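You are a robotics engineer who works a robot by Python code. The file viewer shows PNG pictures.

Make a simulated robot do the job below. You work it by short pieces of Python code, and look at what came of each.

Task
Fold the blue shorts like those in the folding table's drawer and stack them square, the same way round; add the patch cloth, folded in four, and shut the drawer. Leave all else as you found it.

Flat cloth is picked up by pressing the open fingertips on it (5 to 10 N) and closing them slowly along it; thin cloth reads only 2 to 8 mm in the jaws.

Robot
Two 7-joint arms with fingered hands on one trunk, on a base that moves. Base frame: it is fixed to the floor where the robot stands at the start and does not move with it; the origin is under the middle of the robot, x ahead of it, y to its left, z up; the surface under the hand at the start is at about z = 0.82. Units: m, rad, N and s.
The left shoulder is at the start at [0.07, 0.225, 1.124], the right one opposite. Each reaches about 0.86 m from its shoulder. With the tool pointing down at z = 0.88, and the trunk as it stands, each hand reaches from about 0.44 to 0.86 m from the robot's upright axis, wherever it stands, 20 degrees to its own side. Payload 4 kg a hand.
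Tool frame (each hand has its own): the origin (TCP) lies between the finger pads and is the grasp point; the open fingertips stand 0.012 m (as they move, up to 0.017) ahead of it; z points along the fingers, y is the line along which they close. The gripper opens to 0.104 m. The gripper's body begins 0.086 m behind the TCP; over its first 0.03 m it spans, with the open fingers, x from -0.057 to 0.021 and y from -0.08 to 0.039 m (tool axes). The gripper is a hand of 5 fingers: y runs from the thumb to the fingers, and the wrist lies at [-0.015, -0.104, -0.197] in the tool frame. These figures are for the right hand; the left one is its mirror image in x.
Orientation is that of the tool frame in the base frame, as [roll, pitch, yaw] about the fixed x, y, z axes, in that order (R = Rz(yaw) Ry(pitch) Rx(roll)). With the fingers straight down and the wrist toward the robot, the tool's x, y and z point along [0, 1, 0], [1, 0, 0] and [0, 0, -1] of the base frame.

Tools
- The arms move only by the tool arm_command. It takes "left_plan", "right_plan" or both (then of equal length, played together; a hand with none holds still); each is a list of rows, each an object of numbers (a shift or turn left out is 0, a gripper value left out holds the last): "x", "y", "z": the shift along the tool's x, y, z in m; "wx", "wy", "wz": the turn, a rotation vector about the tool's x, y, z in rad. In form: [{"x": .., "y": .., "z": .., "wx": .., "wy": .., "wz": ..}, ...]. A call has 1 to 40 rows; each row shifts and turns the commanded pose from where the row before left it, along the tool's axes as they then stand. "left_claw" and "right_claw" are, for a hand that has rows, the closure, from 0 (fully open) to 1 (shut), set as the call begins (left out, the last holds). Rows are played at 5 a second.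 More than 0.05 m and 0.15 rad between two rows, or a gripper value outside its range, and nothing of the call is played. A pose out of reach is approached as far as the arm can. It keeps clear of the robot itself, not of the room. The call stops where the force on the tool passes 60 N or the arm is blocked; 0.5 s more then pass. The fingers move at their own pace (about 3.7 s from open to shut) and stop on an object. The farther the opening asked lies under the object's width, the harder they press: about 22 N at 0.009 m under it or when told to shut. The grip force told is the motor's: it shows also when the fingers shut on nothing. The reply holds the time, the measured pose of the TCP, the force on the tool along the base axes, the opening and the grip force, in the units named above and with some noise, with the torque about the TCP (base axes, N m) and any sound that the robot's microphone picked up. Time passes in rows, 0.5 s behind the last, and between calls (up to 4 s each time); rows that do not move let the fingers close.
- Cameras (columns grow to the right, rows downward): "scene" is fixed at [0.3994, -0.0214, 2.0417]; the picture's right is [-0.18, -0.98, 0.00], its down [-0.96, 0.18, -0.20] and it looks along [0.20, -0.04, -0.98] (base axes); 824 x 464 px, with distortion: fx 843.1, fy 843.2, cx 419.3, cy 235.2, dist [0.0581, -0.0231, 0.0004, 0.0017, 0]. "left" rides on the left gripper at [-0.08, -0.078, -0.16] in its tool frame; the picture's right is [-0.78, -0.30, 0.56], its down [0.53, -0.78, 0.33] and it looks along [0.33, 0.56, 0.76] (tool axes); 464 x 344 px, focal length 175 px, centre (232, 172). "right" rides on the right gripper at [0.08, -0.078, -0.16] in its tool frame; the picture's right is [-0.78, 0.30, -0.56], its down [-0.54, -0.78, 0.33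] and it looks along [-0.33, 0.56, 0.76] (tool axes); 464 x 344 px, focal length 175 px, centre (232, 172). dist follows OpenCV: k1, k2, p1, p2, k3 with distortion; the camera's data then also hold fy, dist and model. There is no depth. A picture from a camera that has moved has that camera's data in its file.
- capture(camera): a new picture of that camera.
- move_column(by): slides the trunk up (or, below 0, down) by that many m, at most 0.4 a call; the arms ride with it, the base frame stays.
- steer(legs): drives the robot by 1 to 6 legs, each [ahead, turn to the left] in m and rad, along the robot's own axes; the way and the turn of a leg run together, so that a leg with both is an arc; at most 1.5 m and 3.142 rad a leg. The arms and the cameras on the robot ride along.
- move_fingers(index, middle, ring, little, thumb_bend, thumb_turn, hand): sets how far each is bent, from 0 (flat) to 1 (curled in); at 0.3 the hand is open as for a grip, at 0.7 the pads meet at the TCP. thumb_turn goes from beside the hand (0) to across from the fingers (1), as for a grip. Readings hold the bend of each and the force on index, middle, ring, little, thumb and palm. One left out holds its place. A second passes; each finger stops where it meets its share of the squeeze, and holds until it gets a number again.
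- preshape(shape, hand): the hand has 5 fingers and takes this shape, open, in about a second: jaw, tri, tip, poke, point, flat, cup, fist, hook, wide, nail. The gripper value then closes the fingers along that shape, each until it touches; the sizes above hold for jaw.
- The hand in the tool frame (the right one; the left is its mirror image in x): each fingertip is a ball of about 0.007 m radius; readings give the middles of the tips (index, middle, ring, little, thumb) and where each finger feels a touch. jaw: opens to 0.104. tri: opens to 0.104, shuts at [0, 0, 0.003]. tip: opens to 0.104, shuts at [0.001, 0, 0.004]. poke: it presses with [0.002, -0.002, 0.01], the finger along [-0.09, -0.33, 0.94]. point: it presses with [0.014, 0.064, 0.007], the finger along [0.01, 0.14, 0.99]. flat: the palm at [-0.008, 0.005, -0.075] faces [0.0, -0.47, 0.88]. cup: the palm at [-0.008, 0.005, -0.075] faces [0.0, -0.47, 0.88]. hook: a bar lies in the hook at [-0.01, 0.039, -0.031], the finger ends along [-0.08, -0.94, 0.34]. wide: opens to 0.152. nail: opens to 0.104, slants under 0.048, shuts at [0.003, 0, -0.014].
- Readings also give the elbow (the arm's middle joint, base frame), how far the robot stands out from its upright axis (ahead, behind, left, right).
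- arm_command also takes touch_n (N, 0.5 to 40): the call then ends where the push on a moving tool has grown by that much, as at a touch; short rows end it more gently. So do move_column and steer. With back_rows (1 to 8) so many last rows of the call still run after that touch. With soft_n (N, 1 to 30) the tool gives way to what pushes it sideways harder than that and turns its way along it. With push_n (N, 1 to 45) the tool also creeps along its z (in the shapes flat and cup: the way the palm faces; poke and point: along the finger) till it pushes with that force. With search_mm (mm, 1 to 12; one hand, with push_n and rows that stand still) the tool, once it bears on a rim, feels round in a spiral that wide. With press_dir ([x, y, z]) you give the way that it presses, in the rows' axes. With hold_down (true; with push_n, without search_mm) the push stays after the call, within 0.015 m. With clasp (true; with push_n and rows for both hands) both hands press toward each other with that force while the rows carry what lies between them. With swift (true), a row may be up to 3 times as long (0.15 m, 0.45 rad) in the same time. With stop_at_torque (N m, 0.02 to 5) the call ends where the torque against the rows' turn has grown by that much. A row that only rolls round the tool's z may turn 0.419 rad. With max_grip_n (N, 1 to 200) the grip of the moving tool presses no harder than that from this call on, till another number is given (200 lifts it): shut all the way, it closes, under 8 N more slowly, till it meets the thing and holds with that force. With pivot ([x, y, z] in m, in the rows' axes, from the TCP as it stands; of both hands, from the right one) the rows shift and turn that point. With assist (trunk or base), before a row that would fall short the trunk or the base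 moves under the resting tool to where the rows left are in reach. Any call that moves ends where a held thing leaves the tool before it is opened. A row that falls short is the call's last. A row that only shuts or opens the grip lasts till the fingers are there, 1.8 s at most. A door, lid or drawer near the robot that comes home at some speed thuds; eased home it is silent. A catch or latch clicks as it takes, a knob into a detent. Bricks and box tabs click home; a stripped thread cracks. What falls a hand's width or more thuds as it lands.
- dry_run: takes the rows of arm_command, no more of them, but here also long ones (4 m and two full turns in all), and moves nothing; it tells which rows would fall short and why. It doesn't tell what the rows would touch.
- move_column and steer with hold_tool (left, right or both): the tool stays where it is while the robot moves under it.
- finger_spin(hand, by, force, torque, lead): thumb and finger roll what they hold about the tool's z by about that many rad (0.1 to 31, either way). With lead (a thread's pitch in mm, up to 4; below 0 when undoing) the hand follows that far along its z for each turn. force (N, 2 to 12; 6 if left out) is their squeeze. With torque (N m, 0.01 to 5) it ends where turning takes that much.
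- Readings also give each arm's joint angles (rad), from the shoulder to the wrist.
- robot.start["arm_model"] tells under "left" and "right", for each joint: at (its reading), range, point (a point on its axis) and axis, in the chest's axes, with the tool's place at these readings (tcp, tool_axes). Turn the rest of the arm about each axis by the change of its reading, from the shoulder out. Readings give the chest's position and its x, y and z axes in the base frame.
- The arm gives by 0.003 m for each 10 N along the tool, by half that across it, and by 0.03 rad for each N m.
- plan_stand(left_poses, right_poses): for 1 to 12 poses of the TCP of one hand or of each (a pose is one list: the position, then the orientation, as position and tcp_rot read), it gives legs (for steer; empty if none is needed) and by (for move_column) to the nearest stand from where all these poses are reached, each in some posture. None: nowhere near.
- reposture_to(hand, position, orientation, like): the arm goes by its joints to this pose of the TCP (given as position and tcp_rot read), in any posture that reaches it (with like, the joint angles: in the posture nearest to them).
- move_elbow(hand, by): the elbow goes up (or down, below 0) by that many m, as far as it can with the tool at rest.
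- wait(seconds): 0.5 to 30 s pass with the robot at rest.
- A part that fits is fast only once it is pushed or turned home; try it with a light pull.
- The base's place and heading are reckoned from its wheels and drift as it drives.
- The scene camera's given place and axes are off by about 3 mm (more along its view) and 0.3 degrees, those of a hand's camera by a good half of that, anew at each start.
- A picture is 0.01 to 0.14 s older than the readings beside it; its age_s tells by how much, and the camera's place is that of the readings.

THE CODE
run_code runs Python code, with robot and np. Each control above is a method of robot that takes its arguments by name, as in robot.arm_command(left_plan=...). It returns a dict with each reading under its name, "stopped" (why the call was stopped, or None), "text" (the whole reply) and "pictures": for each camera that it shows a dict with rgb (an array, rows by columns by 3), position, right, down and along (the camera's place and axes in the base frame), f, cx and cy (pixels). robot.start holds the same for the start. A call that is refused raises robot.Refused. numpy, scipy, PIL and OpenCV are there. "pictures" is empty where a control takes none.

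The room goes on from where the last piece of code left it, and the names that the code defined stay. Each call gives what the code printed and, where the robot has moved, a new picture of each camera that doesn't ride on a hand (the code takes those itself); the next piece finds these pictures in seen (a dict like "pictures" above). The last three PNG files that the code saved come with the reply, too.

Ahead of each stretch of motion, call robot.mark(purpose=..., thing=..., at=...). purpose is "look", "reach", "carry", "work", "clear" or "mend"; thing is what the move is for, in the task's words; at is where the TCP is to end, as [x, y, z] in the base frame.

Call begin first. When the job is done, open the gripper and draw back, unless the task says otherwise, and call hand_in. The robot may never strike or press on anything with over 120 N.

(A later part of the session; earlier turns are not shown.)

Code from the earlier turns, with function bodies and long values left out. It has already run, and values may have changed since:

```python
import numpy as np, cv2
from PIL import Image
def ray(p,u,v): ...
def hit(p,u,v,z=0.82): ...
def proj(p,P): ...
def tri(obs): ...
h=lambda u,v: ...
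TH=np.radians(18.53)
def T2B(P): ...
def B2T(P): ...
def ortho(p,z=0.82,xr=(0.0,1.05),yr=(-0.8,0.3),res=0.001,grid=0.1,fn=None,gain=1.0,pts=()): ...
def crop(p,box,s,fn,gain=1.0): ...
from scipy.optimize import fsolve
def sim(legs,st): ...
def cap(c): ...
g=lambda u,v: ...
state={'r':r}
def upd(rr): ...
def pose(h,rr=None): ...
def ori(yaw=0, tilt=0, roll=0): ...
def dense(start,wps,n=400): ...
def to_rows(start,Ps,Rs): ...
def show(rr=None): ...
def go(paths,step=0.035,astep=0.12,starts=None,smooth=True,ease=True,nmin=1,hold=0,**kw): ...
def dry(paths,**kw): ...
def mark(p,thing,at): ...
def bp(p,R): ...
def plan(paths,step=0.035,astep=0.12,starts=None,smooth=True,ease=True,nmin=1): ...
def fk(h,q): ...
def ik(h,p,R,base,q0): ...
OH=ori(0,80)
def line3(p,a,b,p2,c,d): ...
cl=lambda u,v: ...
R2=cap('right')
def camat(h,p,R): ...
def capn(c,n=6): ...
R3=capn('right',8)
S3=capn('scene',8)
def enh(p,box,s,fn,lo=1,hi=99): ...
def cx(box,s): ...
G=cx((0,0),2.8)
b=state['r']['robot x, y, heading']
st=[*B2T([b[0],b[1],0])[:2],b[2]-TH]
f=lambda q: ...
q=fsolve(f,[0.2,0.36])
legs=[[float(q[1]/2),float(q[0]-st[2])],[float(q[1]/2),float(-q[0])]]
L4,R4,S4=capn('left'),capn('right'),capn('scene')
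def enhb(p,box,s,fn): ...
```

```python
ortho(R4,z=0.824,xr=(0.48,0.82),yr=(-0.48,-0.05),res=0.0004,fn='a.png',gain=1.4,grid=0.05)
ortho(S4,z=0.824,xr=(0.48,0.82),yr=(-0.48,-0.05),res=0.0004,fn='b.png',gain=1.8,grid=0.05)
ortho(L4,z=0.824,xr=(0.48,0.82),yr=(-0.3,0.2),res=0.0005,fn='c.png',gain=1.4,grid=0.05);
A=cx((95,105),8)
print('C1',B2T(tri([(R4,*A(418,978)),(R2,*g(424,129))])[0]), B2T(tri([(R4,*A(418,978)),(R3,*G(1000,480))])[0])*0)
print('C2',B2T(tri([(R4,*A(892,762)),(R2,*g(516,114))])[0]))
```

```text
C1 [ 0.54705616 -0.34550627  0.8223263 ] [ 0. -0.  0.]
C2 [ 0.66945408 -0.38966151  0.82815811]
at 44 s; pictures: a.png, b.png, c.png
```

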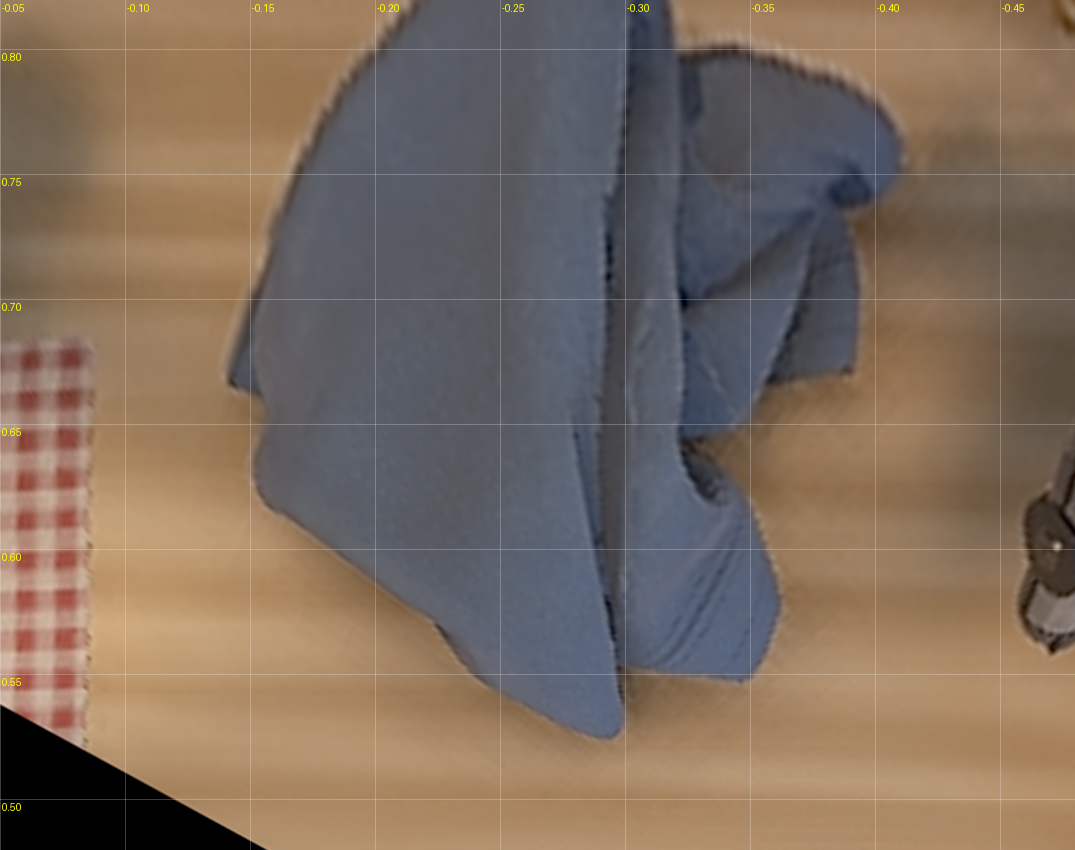

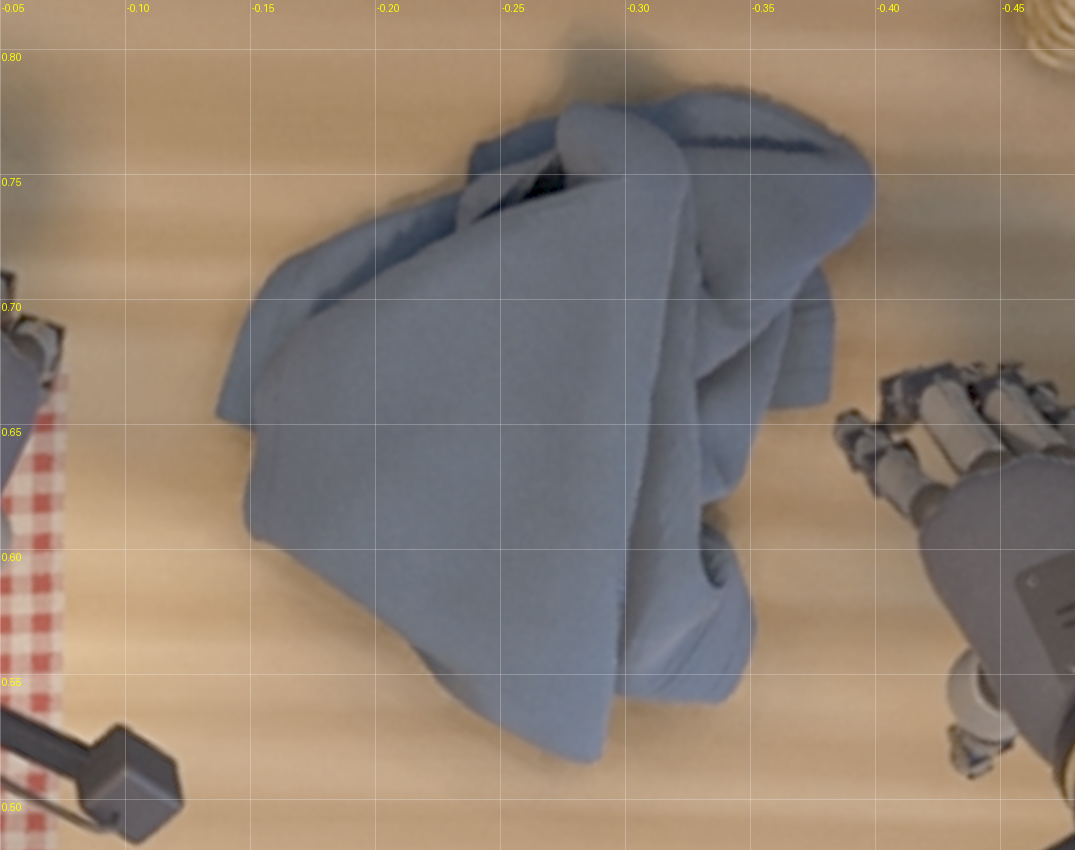

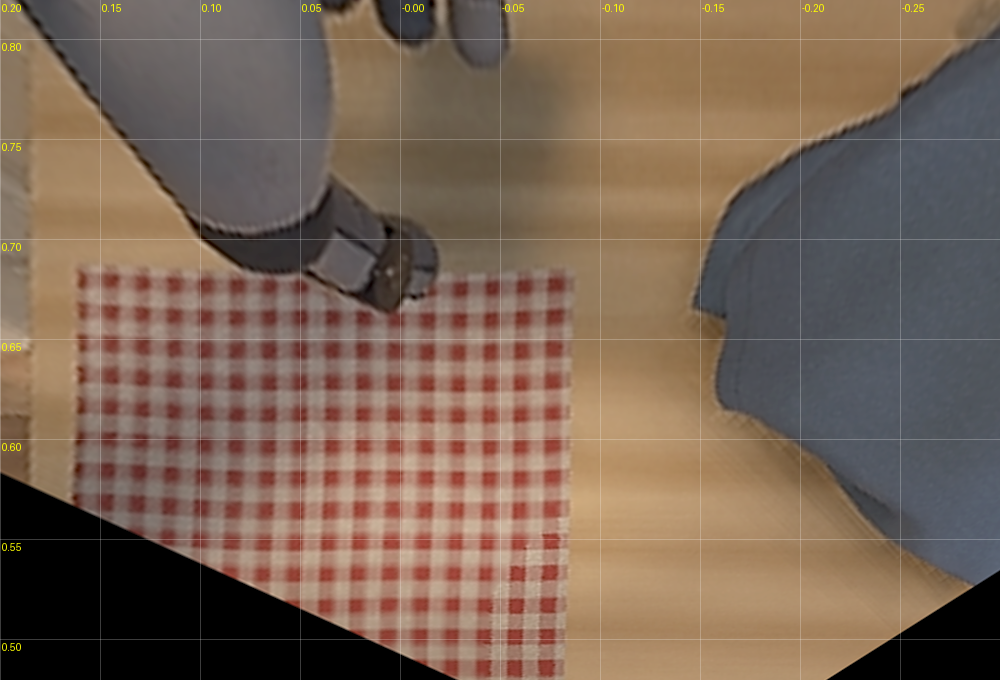

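```python
OFF=np.array([0.009,-0.010,0.0])
def scn(n=4):
    p=capn('scene',n); p['position']=np.array(p['position'])+T2B(OFF); return p
def basest():
    rr=state['r']; b=rr['robot x, y, heading']; q=B2T([b[0],b[1],0]); return (q[0],q[1],np.degrees(b[2]-TH),rr['chest position'][2])
for yaw in (0,15,30,45):
    q,e1,e2,pts=ik('left',[0.572,-0.335,0.833],ori(yaw),basest(),np.array(state['r']['left_joint angles'])); print(yaw,q.round(2),round(e1,4),round(e2,3),pts[3].round(2))
    dry({'left':[([0.56,-0.25,0.98],ori(yaw*0.6)),([0.572,-0.335,0.88],ori(yaw)),([0.572,-0.335,0.833],ori(yaw))],
         'right':[([0.60,-0.55,1.0],ori(30,10)),([0.62,-0.60,1.0],ori(35,10)),([0.62,-0.60,1.0],ori(35,10))]})
```

```text
0 [ 0.98 -0.01 -1.2   1.57  0.31 -1.7   1.23] 0.0 0.001 [ 0.39 -0.03  0.95]
rows 12
right hand would fall short: row 6, 7, 8, 9, 10 (row 6: joint 7 at its end (1 is at the shoulder); short by 0.02 m and 0.035 rad; another posture of the arm reaches the last pose; with assist the robot looks for a place from which the rows are in reach)
left fingertips at the last pose, as now bent (base frame): [[0.675, -0.134, 0.829], [0.669, -0.117, 0.83], [0.664, -0.102, 0.833], [0.661, -0.087, 0.845], [0.625, -0.144, 0.83]]
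right fingertips at the last pose, as now bent (base frame): [[0.809, -0.321, 1.006], [0.823, -0.33, 1.005], [0.837, -0.341, 1.009], [0.846, -0.354, 1.028], [0.745, -0.417, 0.987]]
15 [ 0.99 -0.09 -1.21  1.49  0.26 -1.84  1.43] 0.0 0.001 [ 0.39 -0.06  0.95]
rows 12
right hand would fall short: row 6, 7, 8, 9, 10 (row 6: joint 7 at its end (1 is at the shoulder); short by 0.02 m and 0.035 rad; another posture of the arm reaches the last pose; with assist the robot looks for a place from which the rows are in reach)
left fingertips at the last pose, as now bent (base frame): [[0.674, -0.127, 0.829], [0.664, -0.113, 0.83], [0.655, -0.1, 0.833], [0.649, -0.086, 0.845], [0.628, -0.15, 0.83]]
right fingertips at the last pose, as now bent (base frame): [[0.809, -0.321, 1.006], [0.823, -0.33, 1.005], [0.837, -0.341, 1.009], [0.846, -0.354, 1.028], [0.745, -0.417, 0.987]]
30 [ 1.   -0.17 -1.2   1.37  0.22 -1.96  1.63] 0.0 0.001 [ 0.39 -0.08  0.96]
rows 12
right hand would fall short: row 6, 7, 8, 9, 10 (row 6: joint 7 at its end (1 is at the shoulder); short by 0.018 m and 0.035 rad; another posture of the arm reaches the last pose; with assist the robot looks for a place from which the rows are in reach)
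left fingertips at the last pose, as now bent (base frame): [[0.67, -0.121, 0.829], [0.658, -0.11, 0.83], [0.646, -0.099, 0.833], [0.636, -0.088, 0.845], [0.632, -0.155, 0.83]]
right fingertips at the last pose, as now bent (base frame): [[0.809, -0.321, 1.006], [0.823, -0.33, 1.006], [0.837, -0.341, 1.009], [0.846, -0.354, 1.028], [0.745, -0.417, 0.987]]
45 [ 1.21 -0.21 -1.43  1.22  0.6  -1.98  2.03] 0.0 0.001 [ 0.41 -0.1   1.02]
rows 13
right hand would fall short: row 7, 8, 9, 10, 11 (row 7: joint 7 at its end (1 is at the shoulder); short by 0.017 m and 0.035 rad; another posture of the arm reaches the last pose; with assist the robot looks for a place from which the rows are in reach)
left fingertips at the last pose, as now bent (base frame): [[0.666, -0.116, 0.829], [0.651, -0.109, 0.83], [0.636, -0.101, 0.833], [0.624, -0.093, 0.845], [0.638, -0.159, 0.83]]
right fingertips at the last pose, as now bent (base frame): [[0.809, -0.321, 1.006], [0.823, -0.33, 1.005], [0.836, -0.341, 1.009], [0.845, -0.354, 1.028], [0.745, -0.417, 0.987]]
at 44 s; pictures: scene
```

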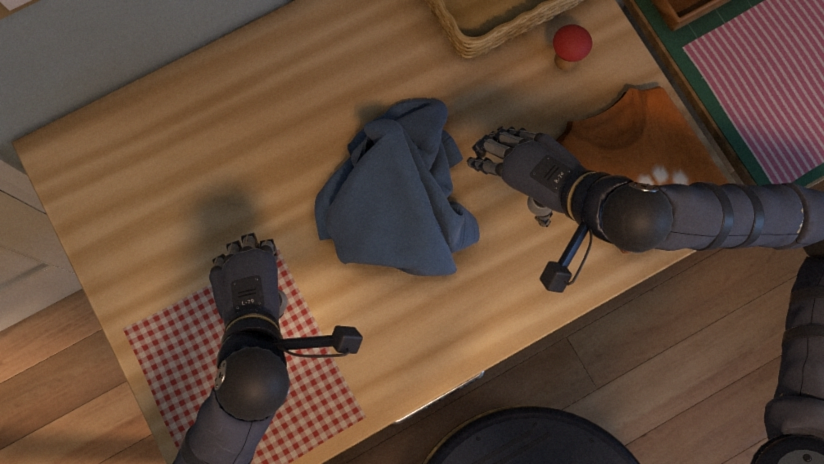

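```python
mark('reach',"the blue shorts' waistband corner",[0.574,-0.333,0.835])
upd(robot.preshape(shape='tri',hand='left'))
print(state['r']['left_fingertips'],state['r']['left_bend'])
go({'left':[([0.565,-0.24,0.99],ori(5,4)),([0.572,-0.328,0.93],ori(17)),([0.573,-0.333,0.875],ori(20))],
    'right':[([0.60,-0.56,1.0],ori(12,10)),([0.62,-0.62,1.0],ori(8,10)),([0.62,-0.62,1.0],ori(8,10))]},left_claw=0.62)
print(state['r']['left_fingertips'],state['r']['left_bend'])
L5,R5=capn('left',3),capn('right',3)
crop(L5,None,2.8,'l.png',1.4); crop(R5,None,2.8,'r.png',1.4)
ortho(L5,z=0.824,xr=(0.48,0.72),yr=(-0.45,-0.2),res=0.0003,fn='c.png',gain=1.4,grid=0.02);
```

```text
[[-0.0084, 0.0569, 0.0026], [0.0078, 0.0577, 0.0053], [0.0254, -0.0072, -0.0532], [0.0362, -0.0089, -0.0584], [0.0001, -0.0595, 0.0024]] [0.31, 0.31, 0.94, 0.94, 0.3, 0.97]
t 48.4 stopped: None
left [ 0.5727 -0.3325  0.875 ] y [0.94 0.34 0.  ] z [ 0.  0. -1.] F [1.8 0.4 1.4] w 0.0392 grip 0.0 ff [0.0, 0.1, 0.1, 0.0, 0.0, 0.0] q [ 1.46 -0.06 -1.61  1.47  0.84 -1.72  1.85] elb [ 0.44 -0.05  1.09]
right [ 0.6205 -0.6195  1.0001] y [0.98 0.14 0.18] z [ 0.17  0.02 -0.98] F [ 1.1 -0.2  0.2] w 0.1036 grip 0.1 ff [0.0, 0.1, 0.0, 0.1, 0.0, 0.0] q [ 1.    1.26 -0.71  1.81 -1.93  1.12 -2.8 ] elb [ 0.21 -0.77  1.08]
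base [ 0.043 -0.235] -0.0 chest z 1.1256
left joints allow a turn about the tool's z of : [2.967, -0.873]
right joints allow a turn about the tool's z of : [5.934, 0.0]
[[-0.0087, 0.0269, 0.0046], [0.0095, 0.0267, 0.0045], [0.0249, -0.0072, -0.0548], [0.0373, -0.0081, -0.0624], [0.0005, -0.027, 0.0034]] [0.55, 0.55, 0.95, 0.96, 0.55, 1.0]
at 48 s; pictures: scene, l.png, r.png, c.png
```

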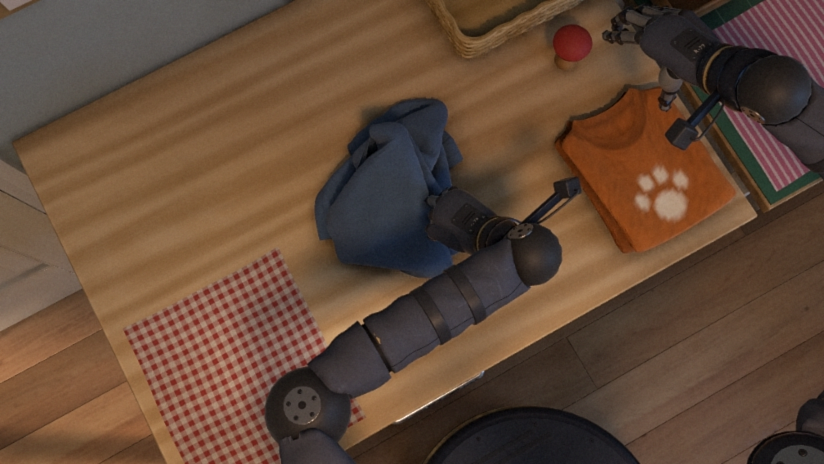

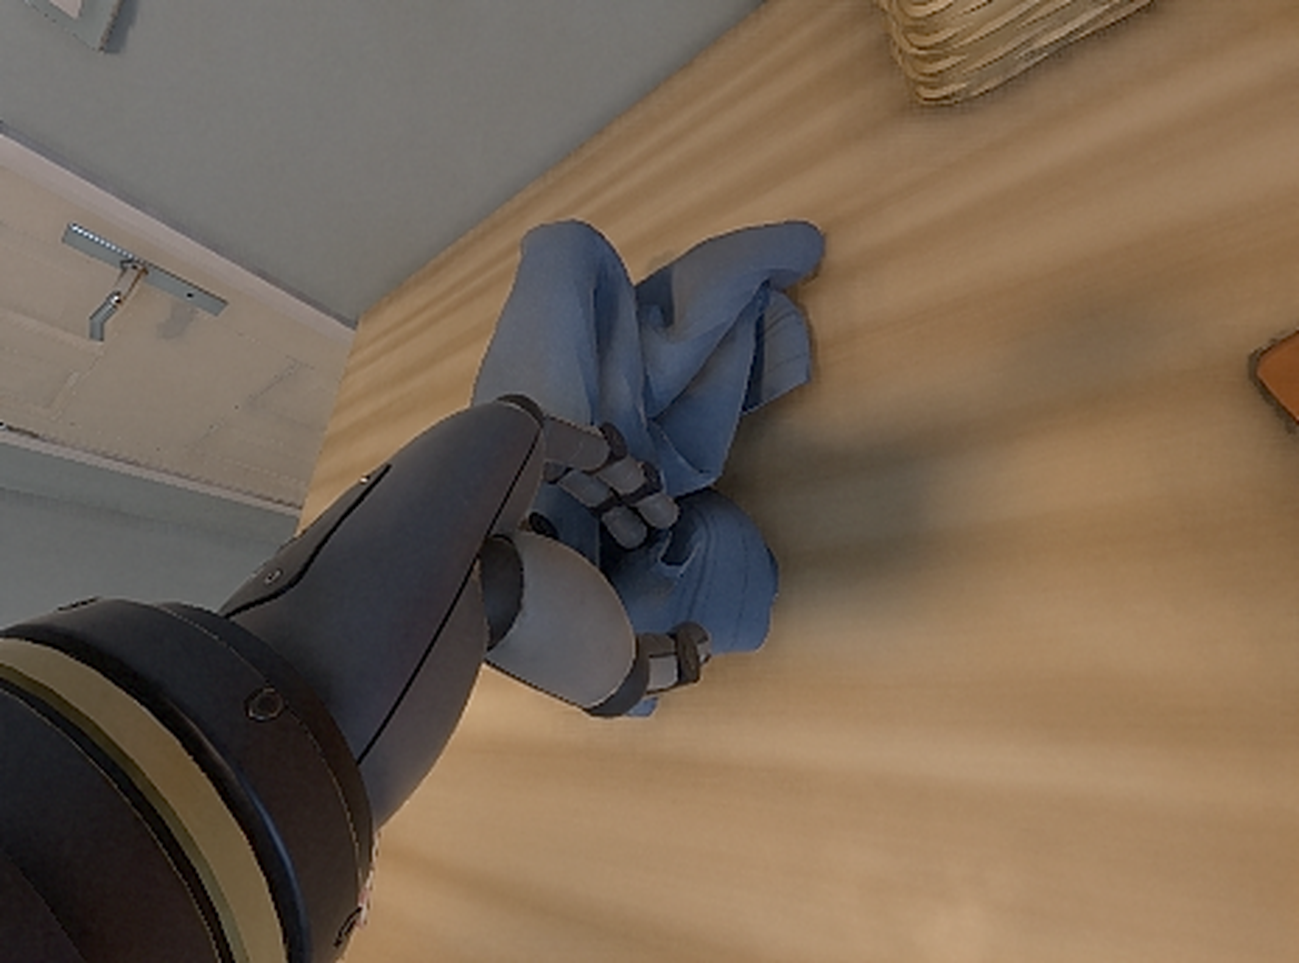

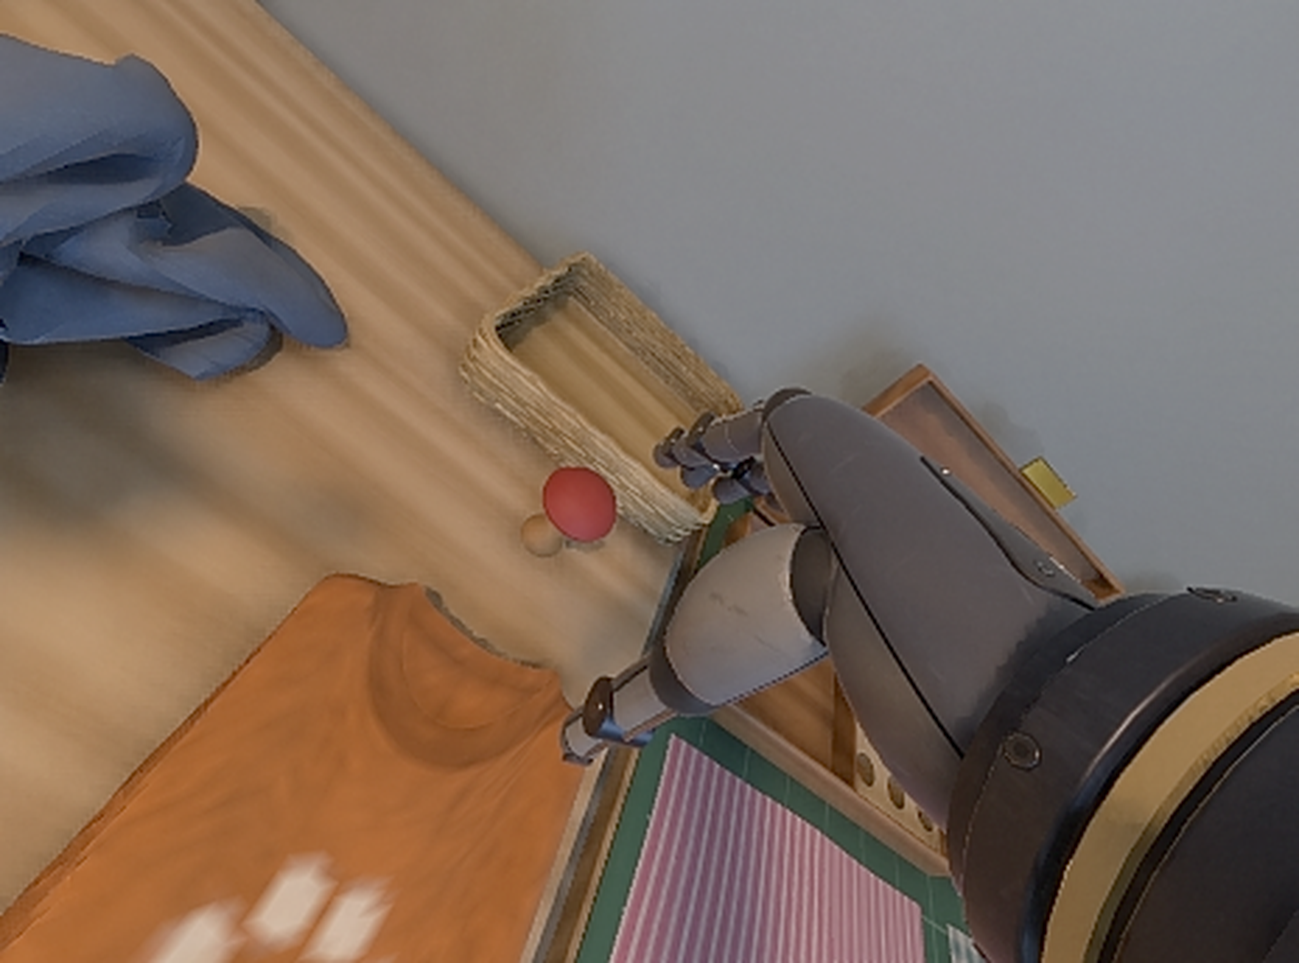

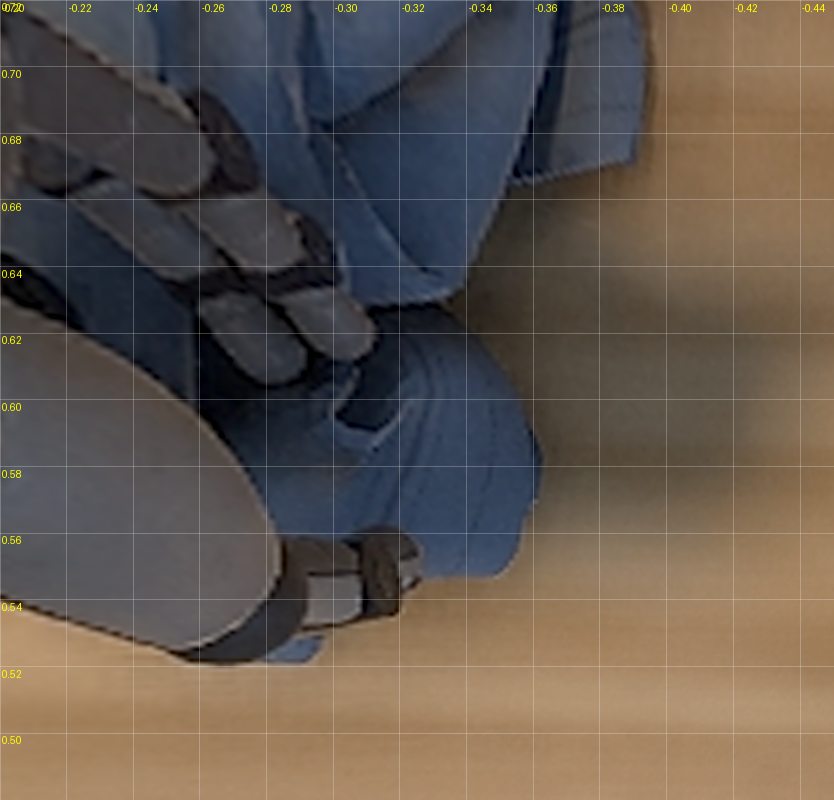

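```python
go({'left':[([0.579,-0.341,0.85],ori(10)),([0.579,-0.341,0.839],ori(10))]},step=0.015)
upd(robot.arm_command(left_plan=[dict(x=0)]*5,push_n=6)); show()
upd(robot.arm_command(left_plan=[dict(x=0)]*9,push_n=6,left_claw=1.0)); show()
print(state['r']['left_fingertips'])
L5=capn('left',3); crop(L5,(150,100,330,280),6,'l.png',1.5)
```

```text
t 49.7 stopped: None
left [ 0.579  -0.3416  0.8412] y [0.98 0.18 0.01] z [ 0.01  0.   -1.  ] F [-0.4  0.9  4. ] w 0.0404 grip 0.0 ff [0.0, 0.0, 0.0, 0.0, 0.0, 0.0] q [ 1.38 -0.04 -1.62  1.46  0.74 -1.59  1.7 ] elb [ 0.43 -0.04  1.06]
right [ 0.6201 -0.6194  1.0005] y [0.98 0.14 0.18] z [ 0.17  0.02 -0.98] F [ 0.8 -0.4  0.3] w 0.1036 grip 0.1 ff [0.1, 0.0, 0.1, 0.0, 0.0, 0.0] q [ 1.    1.26 -0.71  1.81 -1.93  1.13 -2.8 ] elb [ 0.21 -0.77  1.08]
base [ 0.043 -0.235] -0.0 chest z 1.1245
left joints allow a turn about the tool's z of : [2.618, -0.873]
t 51.0 stopped: None
left [ 0.5789 -0.3417  0.8406] y [0.99 0.17 0.  ] z [ 0.  0. -1.] F [-2.1  0.8  7.8] w 0.0408 grip 0.0 ff [0.0, 0.0, 0.0, 0.1, 0.0, 0.0] q [ 1.38 -0.04 -1.62  1.46  0.74 -1.58  1.69] elb [ 0.43 -0.04  1.06]
right [ 0.6198 -0.6193  1.0006] y [0.98 0.14 0.18] z [ 0.17  0.02 -0.98] F [ 0.9 -0.3  0.2] w 0.1036 grip 0.0 ff [0.0, 0.1, 0.1, 0.0, 0.1, 0.0] q [ 1.    1.26 -0.71  1.81 -1.93  1.13 -2.8 ] elb [ 0.21 -0.77  1.08]
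base [ 0.043 -0.235] -0.0 chest z 1.1245
left_mean force : [-1.24, 0.57, 5.64]
right_mean force : [0.94, -0.04, 0.26]
left joints allow a turn about the tool's z of : [2.618, -0.873]
t 54.9 stopped: None
left [ 0.579  -0.3416  0.8401] y [0.98 0.18 0.  ] z [ 0. -0. -1.] F [-0.7 -0.5  5.2] w 0.0 grip 22.2 ff [0.0, 0.0, 0.0, 0.0, 0.0, 0.0] q [ 1.38 -0.04 -1.62  1.46  0.74 -1.59  1.7 ] elb [ 0.43 -0.04  1.06]
right [ 0.6201 -0.6194  1.0004] y [0.98 0.14 0.18] z [ 0.17  0.02 -0.98] F [ 0.8 -0.4  0.2] w 0.1036 grip 0.1 ff [0.0, 0.0, 0.0, 0.0, 0.1, 0.0] q [ 1.    1.26 -0.71  1.81 -1.93  1.13 -2.8 ] elb [ 0.21 -0.77  1.08]
base [ 0.043 -0.235] -0.0 chest z 1.1244
left_mean force : [-0.13, 0.08, 5.22]
right_mean force : [0.95, -0.1, 0.25]
left joints allow a turn about the tool's z of : [2.618, -0.873]
[[-0.0099, 0.002, 0.0033], [0.0089, 0.0123, 0.0022], [0.0249, -0.0035, -0.0656], [0.0368, -0.0055, -0.07], [0.0035, -0.0054, 0.0031]]
at 55 s; pictures: scene, l.png
```

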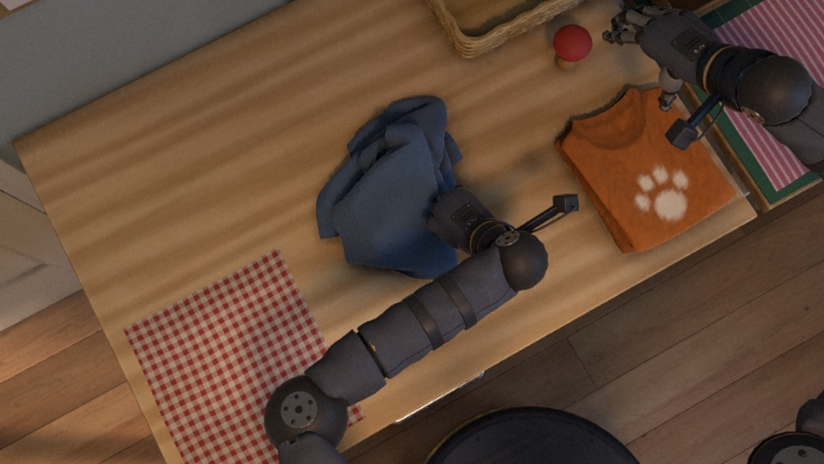

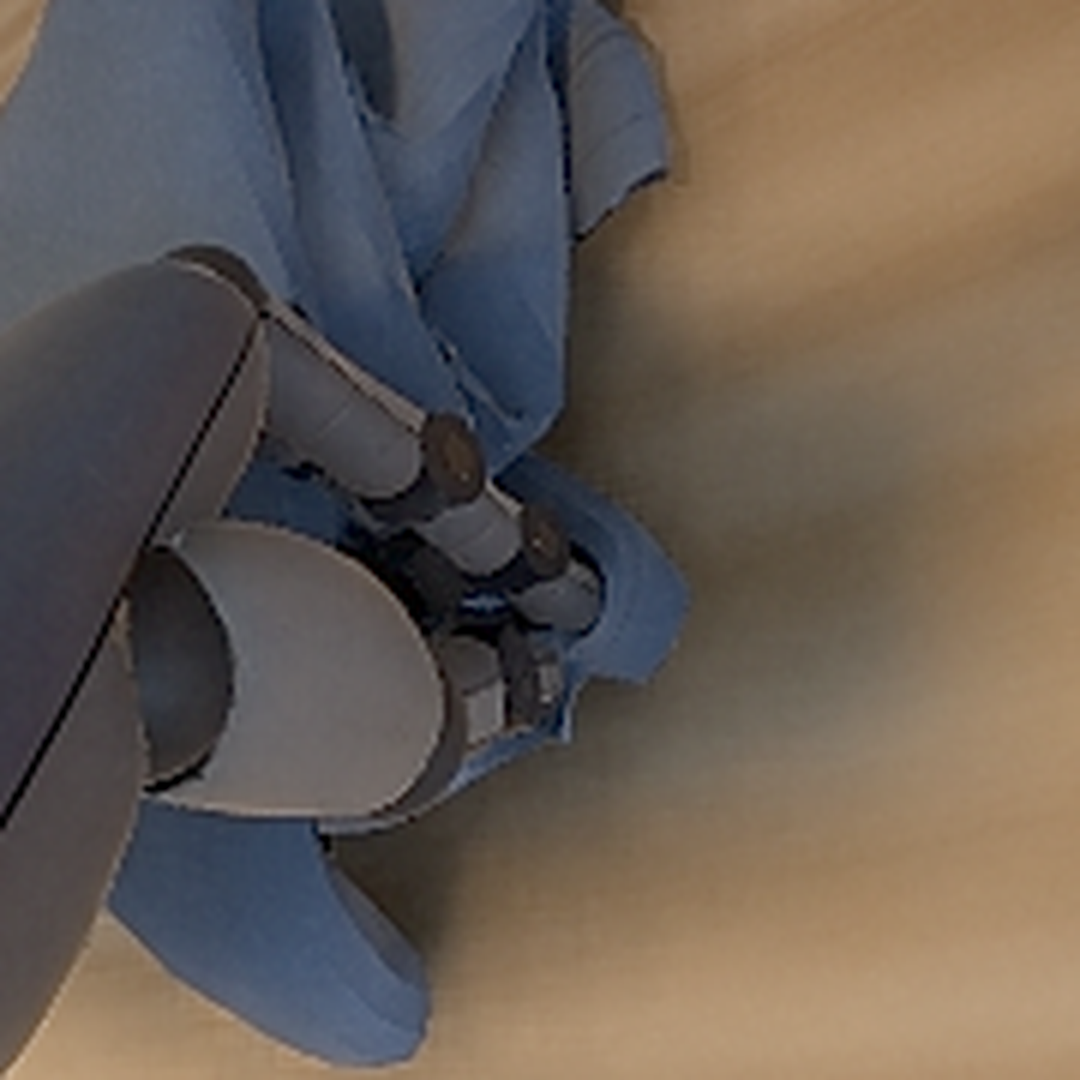

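```python
mark('work',"the blue shorts",[0.55,-0.22,0.98])
go({'left':[([0.579,-0.341,0.865],ori(10)),([0.57,-0.325,0.92],ori(3))]},step=0.015)
L5=capn('left',3); crop(L5,None,2.8,'l.png',1.5)
```

```text
t 56.9 stopped: None
left [ 0.5708 -0.325   0.9175] y [ 1.    0.05 -0.  ] z [-0.  0. -1.] F [ 0.9 -0.2 -3.5] w 0.0 grip 22.1 ff [0.1, 0.1, 0.0, 0.1, 0.0, 0.1] q [ 1.5   0.06 -1.52  1.62  0.86 -1.64  1.57] elb [ 0.44 -0.01  1.1 ]
right [ 0.6209 -0.6196  1.    ] y [0.98 0.14 0.18] z [ 0.17  0.02 -0.98] F [ 1.  -0.7 -0.4] w 0.1036 grip 0.1 ff [0.1, 0.1, 0.0, 0.0, 0.1, 0.0] q [ 1.    1.26 -0.71  1.81 -1.93  1.13 -2.8 ] elb [ 0.22 -0.77  1.08]
base [ 0.043 -0.235] -0.0 chest z 1.1236
left joints allow a turn about the tool's z of : [2.793, -1.222]
at 57 s; pictures: scene, l.png
```

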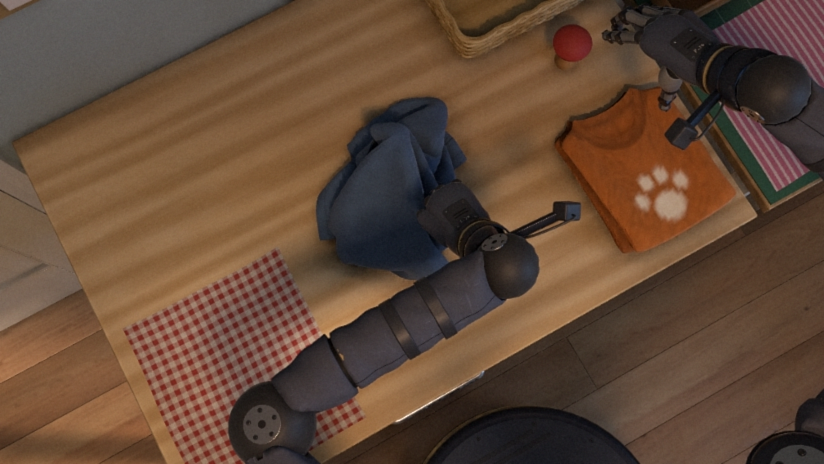

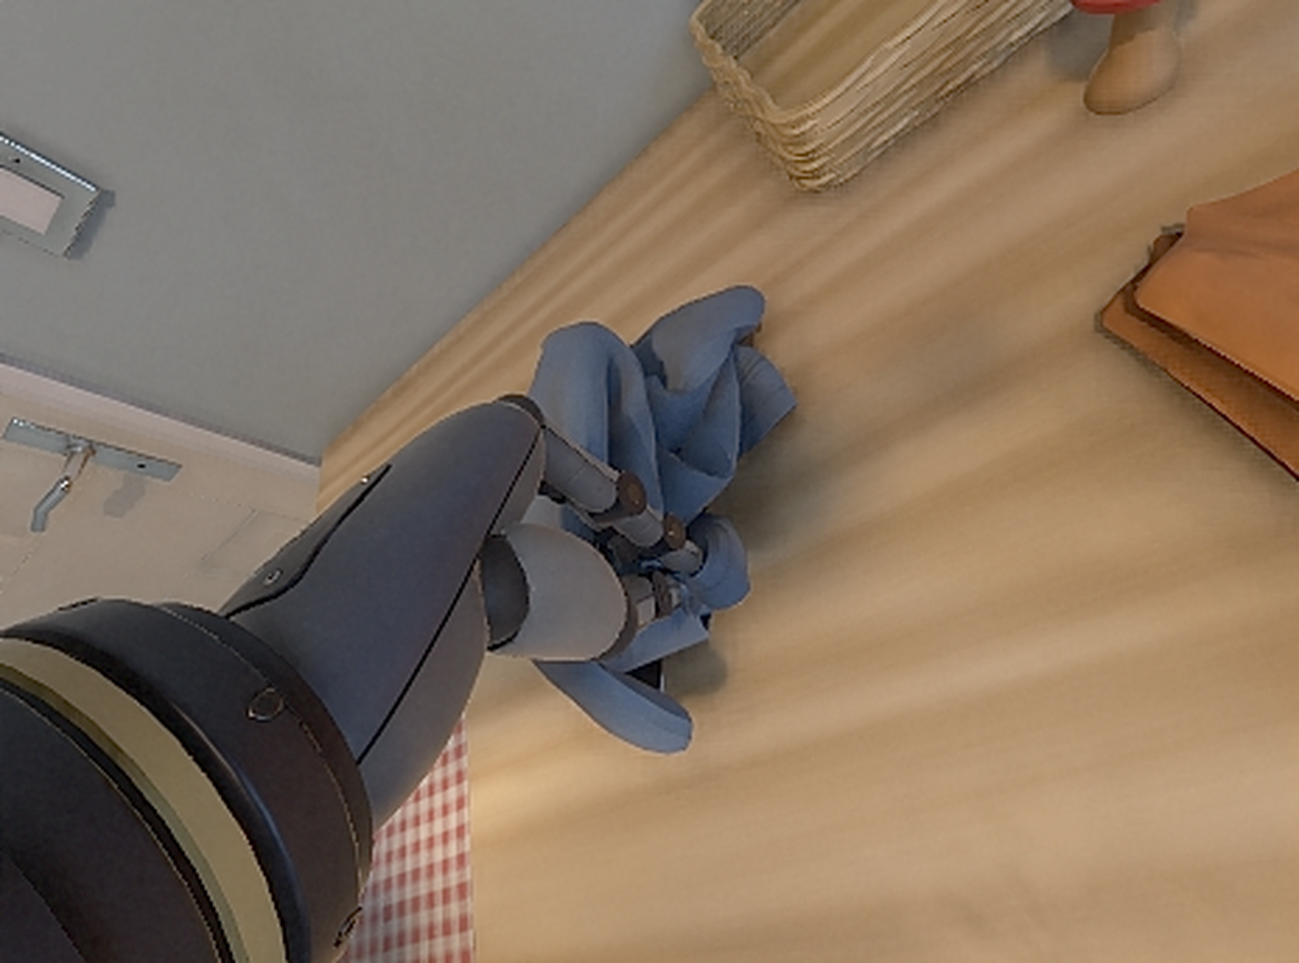

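```python
upd(robot.preshape(shape='tri',hand='right'))
mark('reach',"the blue shorts' other waistband corner",[0.69,-0.385,0.84])
go({'left':[([0.565,-0.25,0.96],ori(-13)),([0.56,-0.195,0.98],ori(-25))],
    'right':[([0.64,-0.54,0.98],ori(8,6)),([0.675,-0.425,0.92],ori(10,0))]},step=0.025,right_claw=0.62)
R5=capn('right',3); crop(R5,None,2.8,'r.png',1.5)
ortho(R5,z=0.826,xr=(0.55,0.82),yr=(-0.48,-0.2),res=0.0003,fn='c.png',gain=1.4,grid=0.02);
```

```text
t 60.7 stopped: None
left [ 0.5606 -0.1947  0.9797] y [ 0.9  -0.43  0.  ] z [ 0. -0. -1.] F [-0.2 -1.1 -3.4] w 0.0 grip 21.6 ff [0.0, 0.0, 0.0, 0.1, 0.1, 0.1] q [ 1.54  0.59 -1.37  1.97  1.1  -1.36  0.95] elb [0.4  0.16 1.12]
right [ 0.6748 -0.4245  0.919 ] y [ 0.98  0.18 -0.  ] z [-0. -0. -1.] F [-0.6 -1.1  0.7] w 0.04 grip 0.1 ff [0.0, 0.0, 0.0, 0.0, 0.0, 0.0] q [ 1.14  0.7  -0.96  1.65 -2.26  1.36 -2.55] elb [ 0.35 -0.66  1.02]
base [ 0.043 -0.235] -0.0 chest z 1.1235
left joints allow a turn about the tool's z of : [3.491, -2.618]
right joints allow a turn about the tool's z of : [2.443, -0.349]
at 61 s; pictures: scene, r.png, c.png
```

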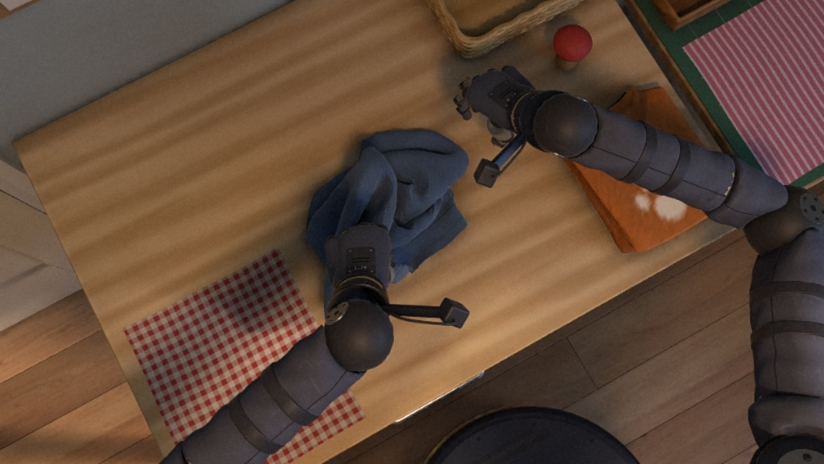

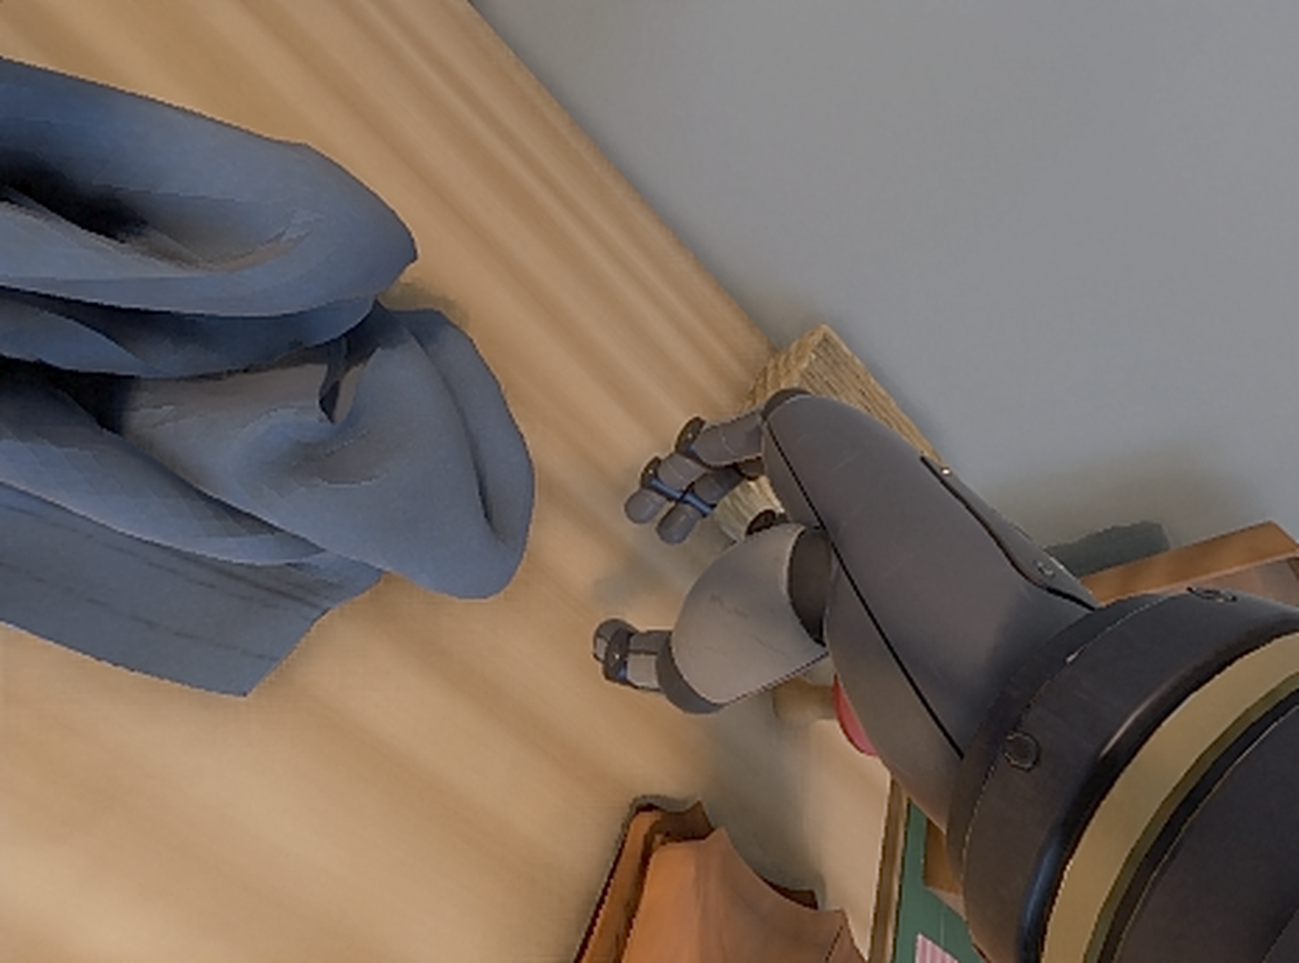

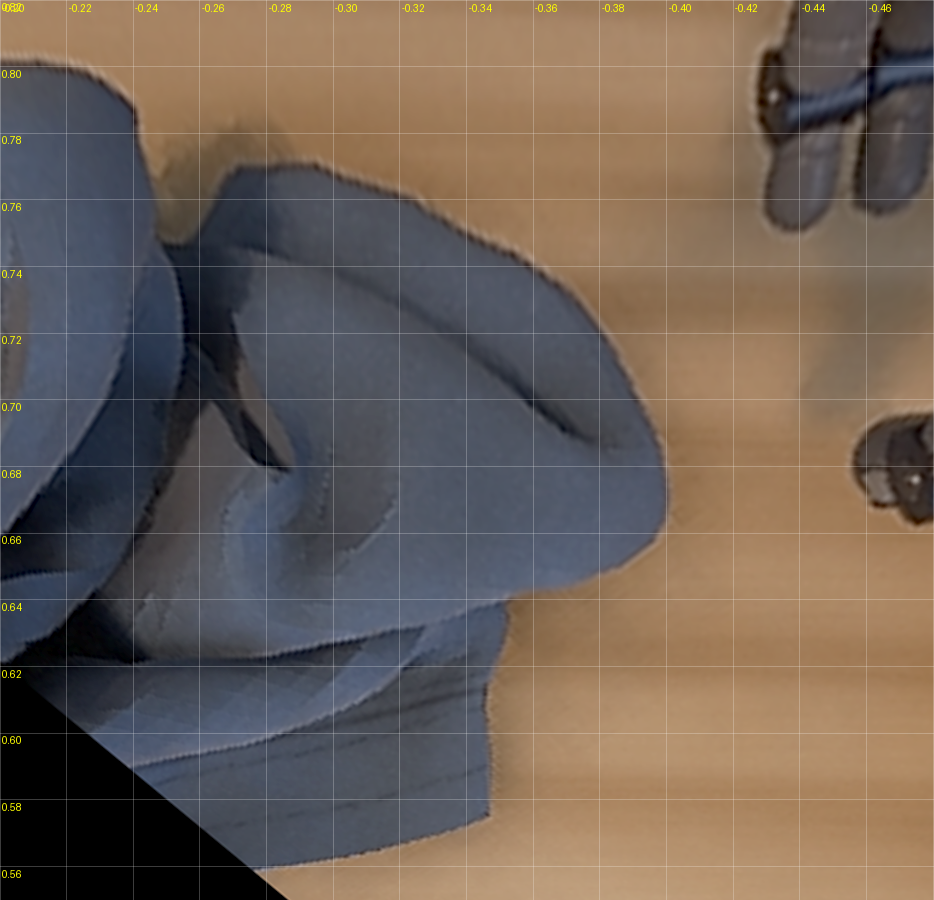

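```python
S5=scn(); L5=capn('left',3)
ortho(S5,z=0.826,xr=(0.48,0.82),yr=(-0.48,-0.08),res=0.0004,fn='a.png',gain=1.9,grid=0.02)
crop(L5,None,2.8,'l.png',1.5)
```

```text
at 61 s; pictures: a.png, l.png
```

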